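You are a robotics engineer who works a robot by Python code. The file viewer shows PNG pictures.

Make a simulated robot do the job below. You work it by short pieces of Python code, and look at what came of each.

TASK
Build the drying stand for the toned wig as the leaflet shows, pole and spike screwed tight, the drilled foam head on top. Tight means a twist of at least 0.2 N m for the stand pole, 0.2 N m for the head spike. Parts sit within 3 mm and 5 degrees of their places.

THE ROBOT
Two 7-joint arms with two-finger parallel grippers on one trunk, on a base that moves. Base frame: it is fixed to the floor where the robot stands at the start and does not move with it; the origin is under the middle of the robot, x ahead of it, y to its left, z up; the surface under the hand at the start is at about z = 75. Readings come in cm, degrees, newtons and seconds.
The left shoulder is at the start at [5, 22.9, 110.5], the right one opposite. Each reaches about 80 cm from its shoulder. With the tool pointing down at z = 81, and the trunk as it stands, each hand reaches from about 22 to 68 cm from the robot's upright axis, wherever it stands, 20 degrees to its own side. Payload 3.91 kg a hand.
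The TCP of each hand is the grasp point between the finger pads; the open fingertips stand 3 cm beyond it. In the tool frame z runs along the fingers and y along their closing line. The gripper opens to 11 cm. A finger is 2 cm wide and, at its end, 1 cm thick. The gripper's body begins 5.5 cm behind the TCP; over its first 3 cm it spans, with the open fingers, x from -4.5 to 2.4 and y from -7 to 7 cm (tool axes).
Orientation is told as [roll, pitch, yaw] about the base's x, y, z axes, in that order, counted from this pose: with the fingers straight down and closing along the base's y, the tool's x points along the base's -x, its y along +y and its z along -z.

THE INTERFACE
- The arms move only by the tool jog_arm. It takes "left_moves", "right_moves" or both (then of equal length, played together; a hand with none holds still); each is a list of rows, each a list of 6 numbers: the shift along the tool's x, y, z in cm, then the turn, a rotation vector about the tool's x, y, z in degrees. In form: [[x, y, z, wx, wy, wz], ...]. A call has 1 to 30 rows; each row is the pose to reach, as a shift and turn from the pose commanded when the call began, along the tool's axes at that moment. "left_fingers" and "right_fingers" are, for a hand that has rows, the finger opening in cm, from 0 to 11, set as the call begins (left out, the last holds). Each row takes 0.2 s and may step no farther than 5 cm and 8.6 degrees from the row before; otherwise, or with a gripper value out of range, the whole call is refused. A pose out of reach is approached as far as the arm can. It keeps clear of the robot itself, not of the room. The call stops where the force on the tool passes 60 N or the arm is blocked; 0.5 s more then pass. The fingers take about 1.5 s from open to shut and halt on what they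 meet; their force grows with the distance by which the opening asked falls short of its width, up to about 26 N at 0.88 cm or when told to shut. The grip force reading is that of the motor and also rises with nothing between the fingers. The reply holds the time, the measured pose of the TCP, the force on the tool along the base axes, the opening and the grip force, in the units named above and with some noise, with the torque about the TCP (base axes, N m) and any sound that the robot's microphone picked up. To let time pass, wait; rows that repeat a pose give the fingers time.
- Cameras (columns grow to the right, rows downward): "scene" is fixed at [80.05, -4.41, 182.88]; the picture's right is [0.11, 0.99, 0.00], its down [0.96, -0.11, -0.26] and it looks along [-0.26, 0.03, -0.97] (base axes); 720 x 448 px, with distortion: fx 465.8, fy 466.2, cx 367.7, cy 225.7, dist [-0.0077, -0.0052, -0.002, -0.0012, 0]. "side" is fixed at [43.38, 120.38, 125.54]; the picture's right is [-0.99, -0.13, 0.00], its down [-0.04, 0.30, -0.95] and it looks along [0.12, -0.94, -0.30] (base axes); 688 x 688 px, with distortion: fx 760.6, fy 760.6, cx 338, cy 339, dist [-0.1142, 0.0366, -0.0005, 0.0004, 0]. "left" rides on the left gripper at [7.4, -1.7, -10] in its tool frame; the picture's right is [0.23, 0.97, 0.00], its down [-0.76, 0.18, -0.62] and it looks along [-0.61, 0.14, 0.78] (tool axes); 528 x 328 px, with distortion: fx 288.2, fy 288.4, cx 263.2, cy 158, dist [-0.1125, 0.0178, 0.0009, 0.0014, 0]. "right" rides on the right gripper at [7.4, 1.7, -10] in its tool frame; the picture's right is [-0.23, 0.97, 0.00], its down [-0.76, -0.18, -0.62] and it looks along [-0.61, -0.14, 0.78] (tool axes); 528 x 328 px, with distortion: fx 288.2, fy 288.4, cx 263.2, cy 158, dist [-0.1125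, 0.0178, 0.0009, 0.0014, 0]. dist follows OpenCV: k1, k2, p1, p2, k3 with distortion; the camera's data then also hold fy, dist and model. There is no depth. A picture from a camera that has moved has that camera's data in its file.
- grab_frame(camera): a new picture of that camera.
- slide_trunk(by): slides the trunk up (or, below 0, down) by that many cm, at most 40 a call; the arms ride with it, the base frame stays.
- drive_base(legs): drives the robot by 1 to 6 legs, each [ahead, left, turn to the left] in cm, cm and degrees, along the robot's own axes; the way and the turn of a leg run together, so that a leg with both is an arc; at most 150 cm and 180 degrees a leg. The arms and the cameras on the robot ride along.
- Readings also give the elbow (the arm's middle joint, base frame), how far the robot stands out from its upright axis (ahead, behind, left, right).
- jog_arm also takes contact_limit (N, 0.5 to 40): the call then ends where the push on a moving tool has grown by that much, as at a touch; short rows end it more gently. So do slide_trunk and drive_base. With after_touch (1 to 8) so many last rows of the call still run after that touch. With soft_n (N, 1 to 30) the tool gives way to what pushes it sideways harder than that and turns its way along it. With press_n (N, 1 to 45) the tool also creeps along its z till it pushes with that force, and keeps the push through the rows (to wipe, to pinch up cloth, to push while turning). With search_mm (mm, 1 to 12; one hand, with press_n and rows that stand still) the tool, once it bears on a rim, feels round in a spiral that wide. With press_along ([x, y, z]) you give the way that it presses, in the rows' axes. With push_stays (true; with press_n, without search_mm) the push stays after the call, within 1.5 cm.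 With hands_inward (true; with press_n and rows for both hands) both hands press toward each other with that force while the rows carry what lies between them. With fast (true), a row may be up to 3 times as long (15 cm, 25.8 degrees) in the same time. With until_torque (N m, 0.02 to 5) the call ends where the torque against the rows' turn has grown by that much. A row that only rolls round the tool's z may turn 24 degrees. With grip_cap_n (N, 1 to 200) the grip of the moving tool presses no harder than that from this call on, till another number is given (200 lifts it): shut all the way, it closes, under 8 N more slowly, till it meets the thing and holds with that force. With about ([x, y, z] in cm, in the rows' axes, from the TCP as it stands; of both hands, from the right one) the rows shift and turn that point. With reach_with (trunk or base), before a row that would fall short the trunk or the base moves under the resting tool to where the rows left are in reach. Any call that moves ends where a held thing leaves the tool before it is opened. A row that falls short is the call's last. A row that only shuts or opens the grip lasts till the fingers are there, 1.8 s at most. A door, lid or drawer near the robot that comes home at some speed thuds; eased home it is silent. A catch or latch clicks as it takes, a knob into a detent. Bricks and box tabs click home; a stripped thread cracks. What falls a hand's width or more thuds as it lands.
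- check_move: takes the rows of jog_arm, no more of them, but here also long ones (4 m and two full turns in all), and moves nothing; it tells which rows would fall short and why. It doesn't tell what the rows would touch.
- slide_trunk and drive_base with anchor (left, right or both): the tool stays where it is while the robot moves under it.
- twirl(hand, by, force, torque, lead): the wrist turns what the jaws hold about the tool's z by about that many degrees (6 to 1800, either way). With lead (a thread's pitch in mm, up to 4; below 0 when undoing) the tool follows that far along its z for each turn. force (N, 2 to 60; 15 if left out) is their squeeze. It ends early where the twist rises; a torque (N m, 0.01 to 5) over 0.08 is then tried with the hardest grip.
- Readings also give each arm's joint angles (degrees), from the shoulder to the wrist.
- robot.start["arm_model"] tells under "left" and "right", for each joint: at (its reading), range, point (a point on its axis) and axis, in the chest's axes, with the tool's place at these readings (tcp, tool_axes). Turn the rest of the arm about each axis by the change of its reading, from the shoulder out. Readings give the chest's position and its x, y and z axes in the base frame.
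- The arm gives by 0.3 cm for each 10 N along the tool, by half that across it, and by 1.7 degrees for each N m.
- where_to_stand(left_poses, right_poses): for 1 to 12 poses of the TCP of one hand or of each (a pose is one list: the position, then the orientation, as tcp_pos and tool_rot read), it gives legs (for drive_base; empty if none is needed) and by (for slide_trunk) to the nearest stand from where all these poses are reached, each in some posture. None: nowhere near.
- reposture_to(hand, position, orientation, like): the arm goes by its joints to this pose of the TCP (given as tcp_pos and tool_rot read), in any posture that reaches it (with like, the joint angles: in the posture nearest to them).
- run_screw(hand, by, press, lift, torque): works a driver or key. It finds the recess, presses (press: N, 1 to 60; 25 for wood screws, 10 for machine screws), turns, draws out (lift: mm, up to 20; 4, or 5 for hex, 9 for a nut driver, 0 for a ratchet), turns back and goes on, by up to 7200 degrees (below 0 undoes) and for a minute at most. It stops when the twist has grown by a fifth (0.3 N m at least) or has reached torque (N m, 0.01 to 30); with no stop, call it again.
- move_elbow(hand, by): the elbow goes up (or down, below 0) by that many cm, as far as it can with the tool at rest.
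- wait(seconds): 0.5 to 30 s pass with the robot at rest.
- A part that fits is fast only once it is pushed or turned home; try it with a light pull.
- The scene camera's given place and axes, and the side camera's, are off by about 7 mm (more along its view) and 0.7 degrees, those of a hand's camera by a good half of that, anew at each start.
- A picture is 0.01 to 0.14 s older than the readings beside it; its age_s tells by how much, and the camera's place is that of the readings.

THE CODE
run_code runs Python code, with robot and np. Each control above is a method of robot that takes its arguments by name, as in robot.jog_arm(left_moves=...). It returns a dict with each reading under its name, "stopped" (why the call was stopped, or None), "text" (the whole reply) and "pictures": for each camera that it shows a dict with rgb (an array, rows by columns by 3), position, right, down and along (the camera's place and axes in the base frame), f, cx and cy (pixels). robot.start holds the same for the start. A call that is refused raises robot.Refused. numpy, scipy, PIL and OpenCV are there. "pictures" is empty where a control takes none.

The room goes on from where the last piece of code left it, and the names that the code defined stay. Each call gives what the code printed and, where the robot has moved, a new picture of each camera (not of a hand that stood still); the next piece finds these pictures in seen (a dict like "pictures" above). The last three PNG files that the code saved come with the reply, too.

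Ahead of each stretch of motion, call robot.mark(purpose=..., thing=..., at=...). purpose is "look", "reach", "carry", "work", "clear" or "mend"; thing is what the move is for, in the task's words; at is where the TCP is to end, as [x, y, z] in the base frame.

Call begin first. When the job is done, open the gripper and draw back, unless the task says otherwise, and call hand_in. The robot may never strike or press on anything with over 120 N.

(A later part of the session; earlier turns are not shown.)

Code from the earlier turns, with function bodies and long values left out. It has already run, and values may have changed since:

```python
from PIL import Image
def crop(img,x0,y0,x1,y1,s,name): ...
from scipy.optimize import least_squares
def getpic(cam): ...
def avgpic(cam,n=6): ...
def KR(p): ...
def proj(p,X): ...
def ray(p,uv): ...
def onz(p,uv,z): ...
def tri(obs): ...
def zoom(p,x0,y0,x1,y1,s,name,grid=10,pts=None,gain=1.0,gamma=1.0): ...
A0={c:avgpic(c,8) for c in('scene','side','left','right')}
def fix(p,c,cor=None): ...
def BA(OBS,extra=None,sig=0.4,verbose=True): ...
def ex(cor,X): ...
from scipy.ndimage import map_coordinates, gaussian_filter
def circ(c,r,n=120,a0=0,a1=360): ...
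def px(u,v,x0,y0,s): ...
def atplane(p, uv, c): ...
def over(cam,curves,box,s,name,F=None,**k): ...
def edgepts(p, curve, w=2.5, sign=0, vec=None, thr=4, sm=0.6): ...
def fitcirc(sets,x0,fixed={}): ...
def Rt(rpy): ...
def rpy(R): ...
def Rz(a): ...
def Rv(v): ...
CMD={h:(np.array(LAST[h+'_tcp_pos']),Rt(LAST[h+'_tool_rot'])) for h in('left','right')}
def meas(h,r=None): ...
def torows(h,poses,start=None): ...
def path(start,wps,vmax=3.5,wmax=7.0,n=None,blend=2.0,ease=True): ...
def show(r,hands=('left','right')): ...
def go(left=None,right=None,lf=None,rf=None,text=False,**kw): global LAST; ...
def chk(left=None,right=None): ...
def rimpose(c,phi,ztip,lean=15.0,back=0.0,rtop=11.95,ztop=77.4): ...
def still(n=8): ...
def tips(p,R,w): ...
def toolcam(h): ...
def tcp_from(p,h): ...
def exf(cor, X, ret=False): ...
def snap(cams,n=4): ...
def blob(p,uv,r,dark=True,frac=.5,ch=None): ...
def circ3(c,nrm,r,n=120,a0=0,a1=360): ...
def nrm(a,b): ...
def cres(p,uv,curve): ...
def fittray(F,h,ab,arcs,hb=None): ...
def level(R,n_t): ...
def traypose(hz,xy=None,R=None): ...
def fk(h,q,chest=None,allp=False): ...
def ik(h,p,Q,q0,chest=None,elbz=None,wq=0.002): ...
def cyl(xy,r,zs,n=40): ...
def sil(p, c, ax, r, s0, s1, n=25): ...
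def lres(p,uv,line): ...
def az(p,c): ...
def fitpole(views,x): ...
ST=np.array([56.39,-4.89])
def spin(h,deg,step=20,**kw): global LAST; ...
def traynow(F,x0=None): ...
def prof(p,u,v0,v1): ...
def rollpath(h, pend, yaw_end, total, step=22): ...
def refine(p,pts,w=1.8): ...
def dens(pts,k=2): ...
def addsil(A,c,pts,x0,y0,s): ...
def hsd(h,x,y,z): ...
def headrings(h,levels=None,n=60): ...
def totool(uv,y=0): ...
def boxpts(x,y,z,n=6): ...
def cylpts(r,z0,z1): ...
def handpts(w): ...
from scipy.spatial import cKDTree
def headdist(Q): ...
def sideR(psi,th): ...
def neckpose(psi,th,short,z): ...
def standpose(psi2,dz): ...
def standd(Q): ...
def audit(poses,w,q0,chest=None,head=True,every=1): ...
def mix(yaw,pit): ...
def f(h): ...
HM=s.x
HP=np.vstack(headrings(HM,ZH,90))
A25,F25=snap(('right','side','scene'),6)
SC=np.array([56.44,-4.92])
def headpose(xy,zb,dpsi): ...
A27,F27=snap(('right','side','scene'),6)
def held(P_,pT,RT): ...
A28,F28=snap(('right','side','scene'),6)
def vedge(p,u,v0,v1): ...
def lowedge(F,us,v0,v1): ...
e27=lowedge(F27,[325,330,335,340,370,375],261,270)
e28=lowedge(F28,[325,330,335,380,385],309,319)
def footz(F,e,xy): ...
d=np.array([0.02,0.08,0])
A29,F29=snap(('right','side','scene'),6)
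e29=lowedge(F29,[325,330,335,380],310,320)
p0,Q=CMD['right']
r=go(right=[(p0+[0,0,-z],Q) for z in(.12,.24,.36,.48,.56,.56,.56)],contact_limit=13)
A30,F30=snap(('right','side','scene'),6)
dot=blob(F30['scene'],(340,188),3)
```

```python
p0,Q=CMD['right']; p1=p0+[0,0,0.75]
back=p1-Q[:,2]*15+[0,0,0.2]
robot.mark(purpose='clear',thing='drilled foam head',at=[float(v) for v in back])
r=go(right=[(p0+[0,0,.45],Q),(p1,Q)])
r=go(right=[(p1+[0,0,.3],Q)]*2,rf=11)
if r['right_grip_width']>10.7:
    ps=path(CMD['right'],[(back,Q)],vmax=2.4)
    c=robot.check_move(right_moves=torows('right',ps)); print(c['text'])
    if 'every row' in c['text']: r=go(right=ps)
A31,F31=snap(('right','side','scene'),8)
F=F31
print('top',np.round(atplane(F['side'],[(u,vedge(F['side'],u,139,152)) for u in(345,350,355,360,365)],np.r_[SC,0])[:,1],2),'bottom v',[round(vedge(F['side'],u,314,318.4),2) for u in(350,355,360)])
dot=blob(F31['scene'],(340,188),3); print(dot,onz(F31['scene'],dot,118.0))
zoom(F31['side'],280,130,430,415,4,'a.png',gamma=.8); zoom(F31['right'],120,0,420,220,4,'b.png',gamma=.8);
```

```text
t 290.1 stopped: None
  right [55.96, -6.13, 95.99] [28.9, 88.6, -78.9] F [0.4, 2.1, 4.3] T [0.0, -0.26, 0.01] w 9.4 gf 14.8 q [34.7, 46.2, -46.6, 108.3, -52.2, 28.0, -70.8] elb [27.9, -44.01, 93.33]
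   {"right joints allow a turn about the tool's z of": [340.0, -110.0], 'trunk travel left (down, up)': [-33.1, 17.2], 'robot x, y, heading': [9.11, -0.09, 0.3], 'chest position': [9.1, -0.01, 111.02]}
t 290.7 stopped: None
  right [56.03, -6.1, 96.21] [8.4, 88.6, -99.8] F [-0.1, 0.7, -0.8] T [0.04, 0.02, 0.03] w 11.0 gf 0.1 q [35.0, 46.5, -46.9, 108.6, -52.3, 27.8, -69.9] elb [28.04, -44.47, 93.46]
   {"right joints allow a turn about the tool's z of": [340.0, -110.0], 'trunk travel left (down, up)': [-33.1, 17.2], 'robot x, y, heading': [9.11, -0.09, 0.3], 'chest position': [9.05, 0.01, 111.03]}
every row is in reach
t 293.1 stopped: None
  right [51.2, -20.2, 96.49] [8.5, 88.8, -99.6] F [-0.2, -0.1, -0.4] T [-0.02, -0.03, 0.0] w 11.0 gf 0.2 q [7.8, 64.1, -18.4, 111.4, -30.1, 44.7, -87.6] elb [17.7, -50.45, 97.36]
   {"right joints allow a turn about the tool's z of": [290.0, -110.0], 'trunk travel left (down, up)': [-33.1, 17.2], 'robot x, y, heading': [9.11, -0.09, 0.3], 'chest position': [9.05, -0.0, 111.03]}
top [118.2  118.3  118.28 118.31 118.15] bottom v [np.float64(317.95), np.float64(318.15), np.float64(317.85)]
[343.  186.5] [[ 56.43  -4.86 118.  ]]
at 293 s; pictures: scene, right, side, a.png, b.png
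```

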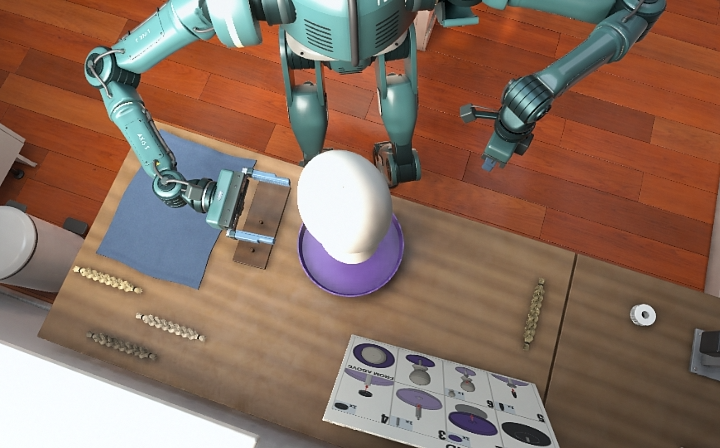

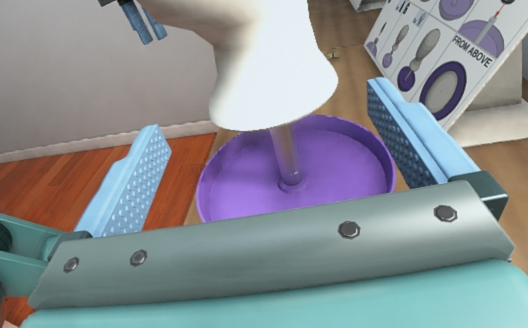

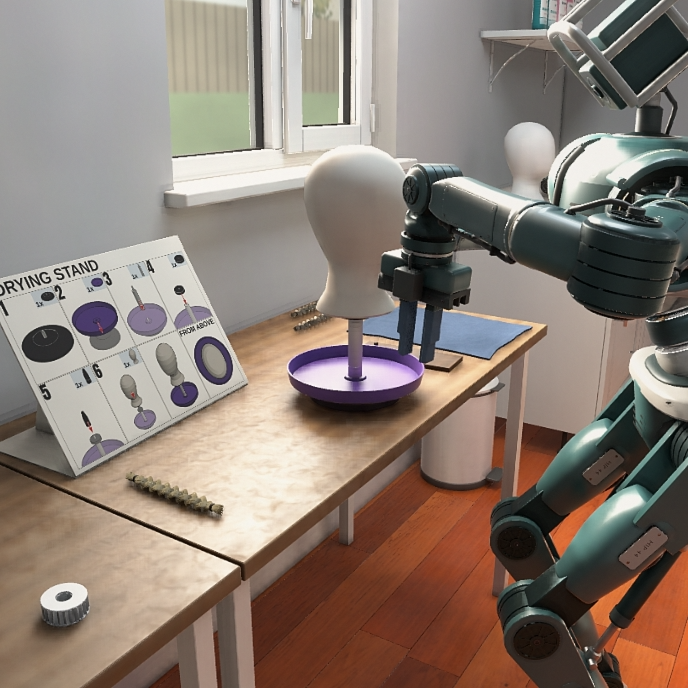

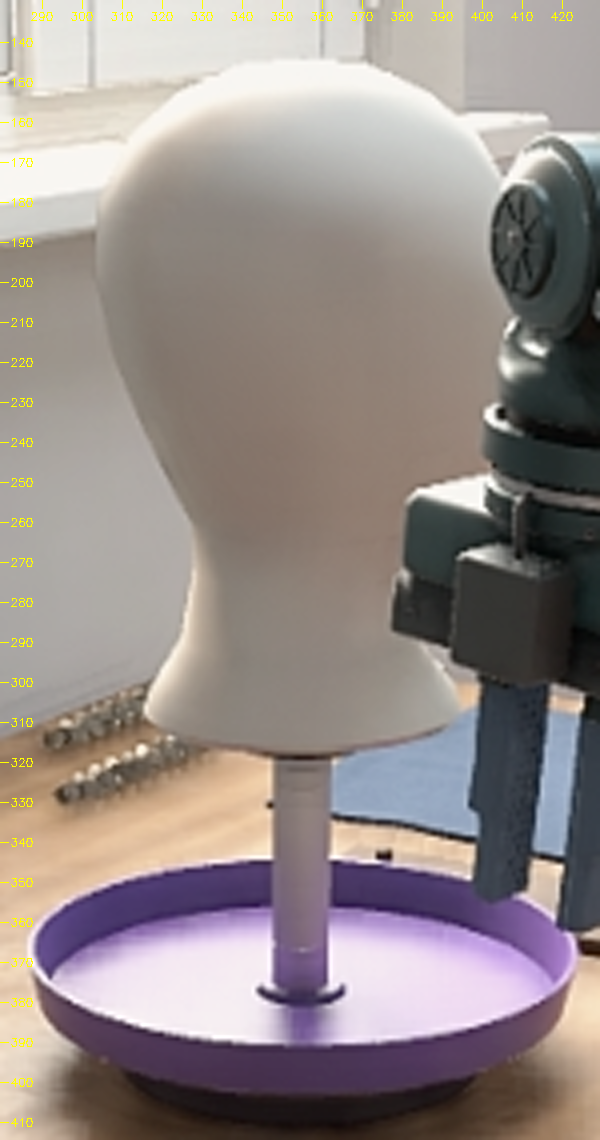

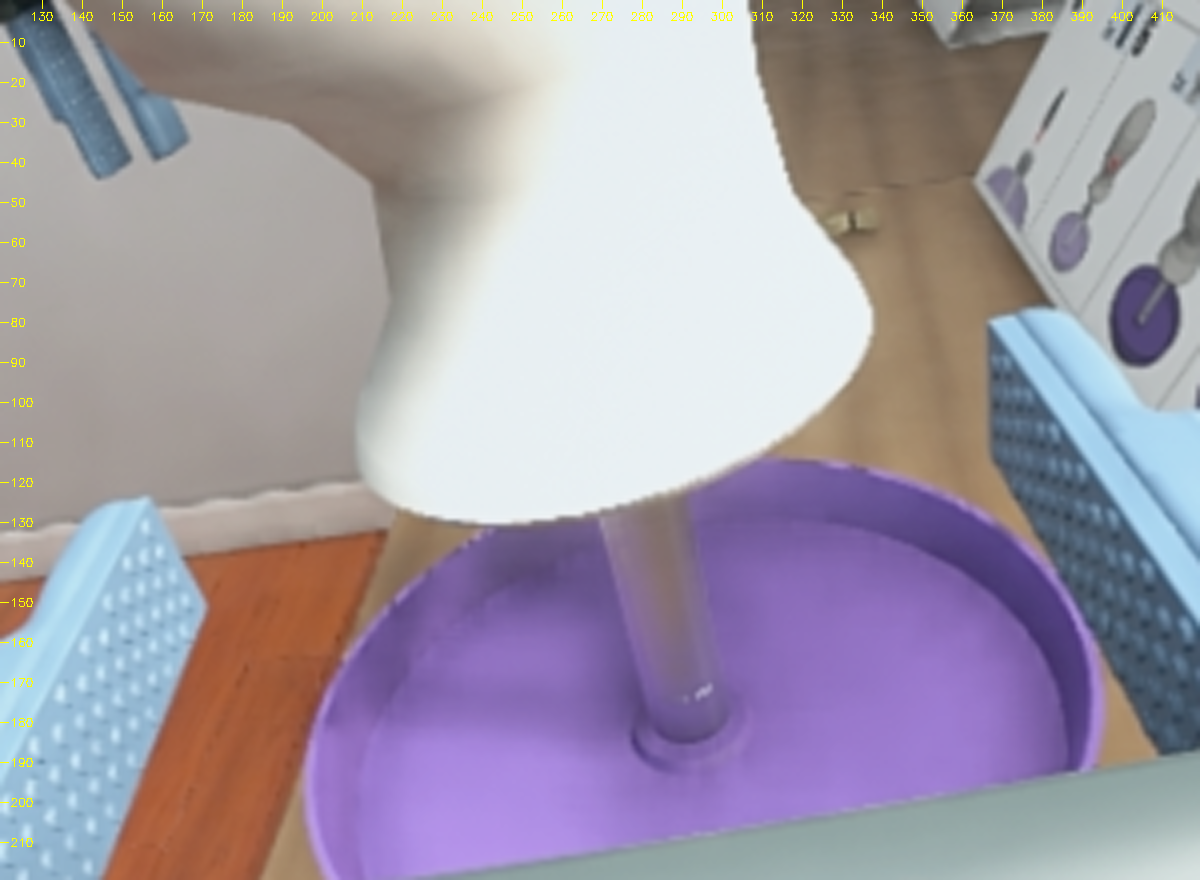

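```python
traynow(F31) if False else None
d=np.abs(A0['scene']['rgb'].astype(float)-A31['scene']['rgb']).mean(2)
Image.fromarray(np.vstack([A31['scene']['rgb'],np.repeat(np.clip(d*4,0,255).astype(np.uint8)[...,None],3,2)])).resize((1080,1344)).save('a.png')
print(fittray(F31,np.r_[ST,78.35],(0,0),[('scene',12.12,80,-75,85,[-.7,0,.7]),('side',12.12,50,50,130,None),('side',11.8,30,310,370,None)]))
Q_=np.vstack(list(handpts(11).values()))@CMD['right'][1].T+CMD['right'][0]
Hn=(HP-np.r_[78.25,-22.75,75])@Rz(32).T+np.r_[SC,90.65]
print('hand to head',cKDTree(Hn).query(Q_)[0].min(),'hand to stand',standd(Q_).min())
```

```text
tray [56.37 -5.01 78.45  0.04  0.17] 0.0972387823304688 160
[56.37 -5.01 78.45  0.04  0.17]
hand to head 7.389280286428566 hand to stand 12.304151396475902
at 293 s; pictures: a.png
```

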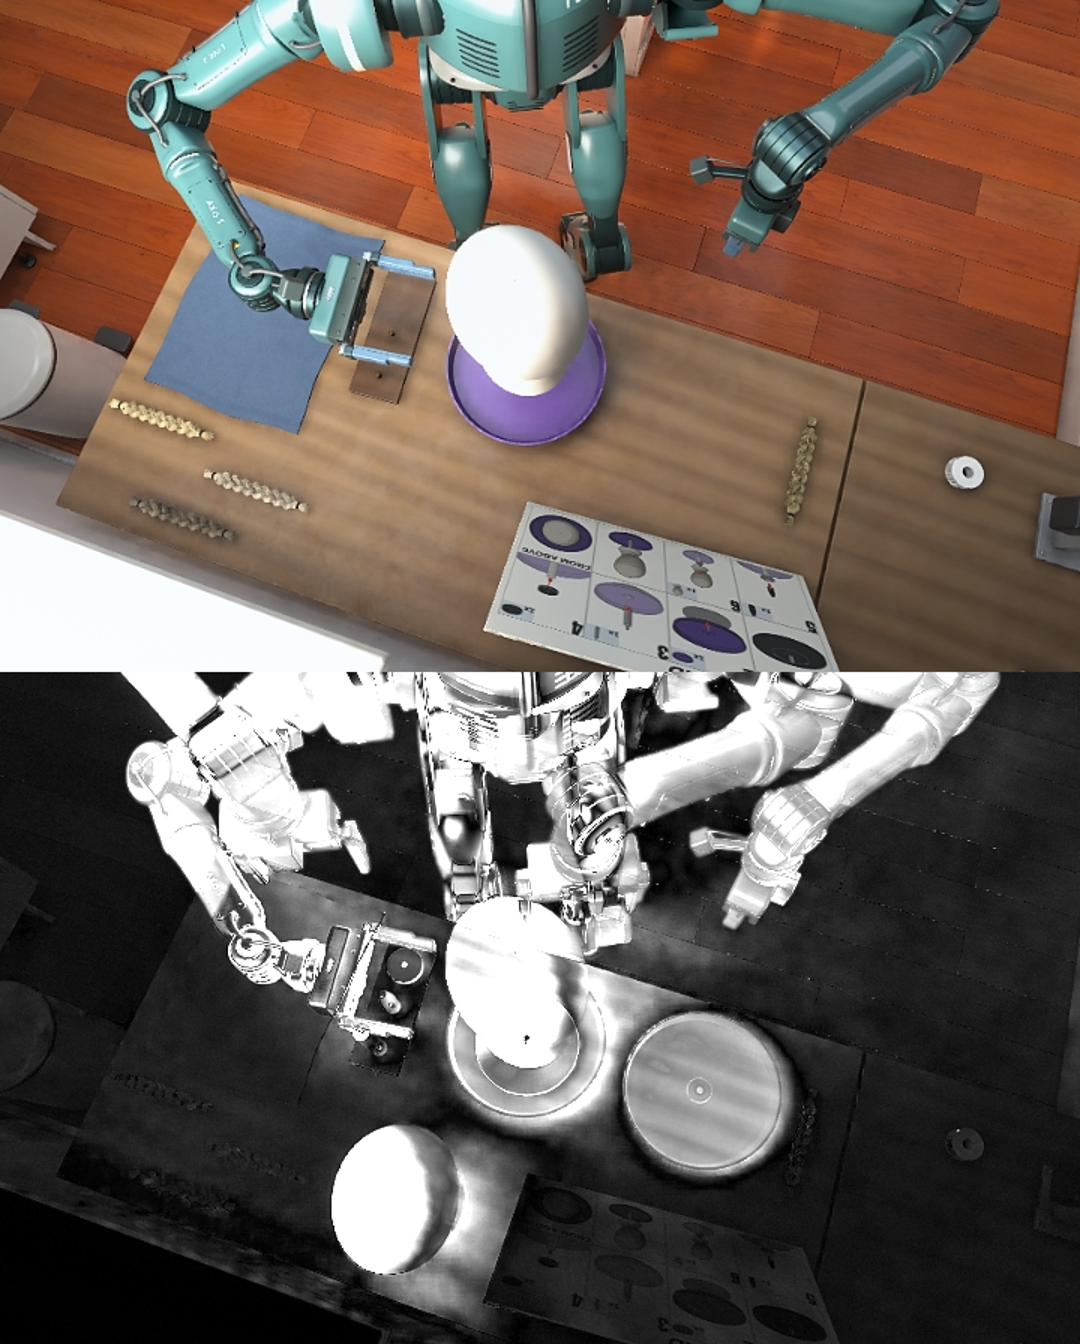

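Request:
hand_in()

```text
Handed in.
```

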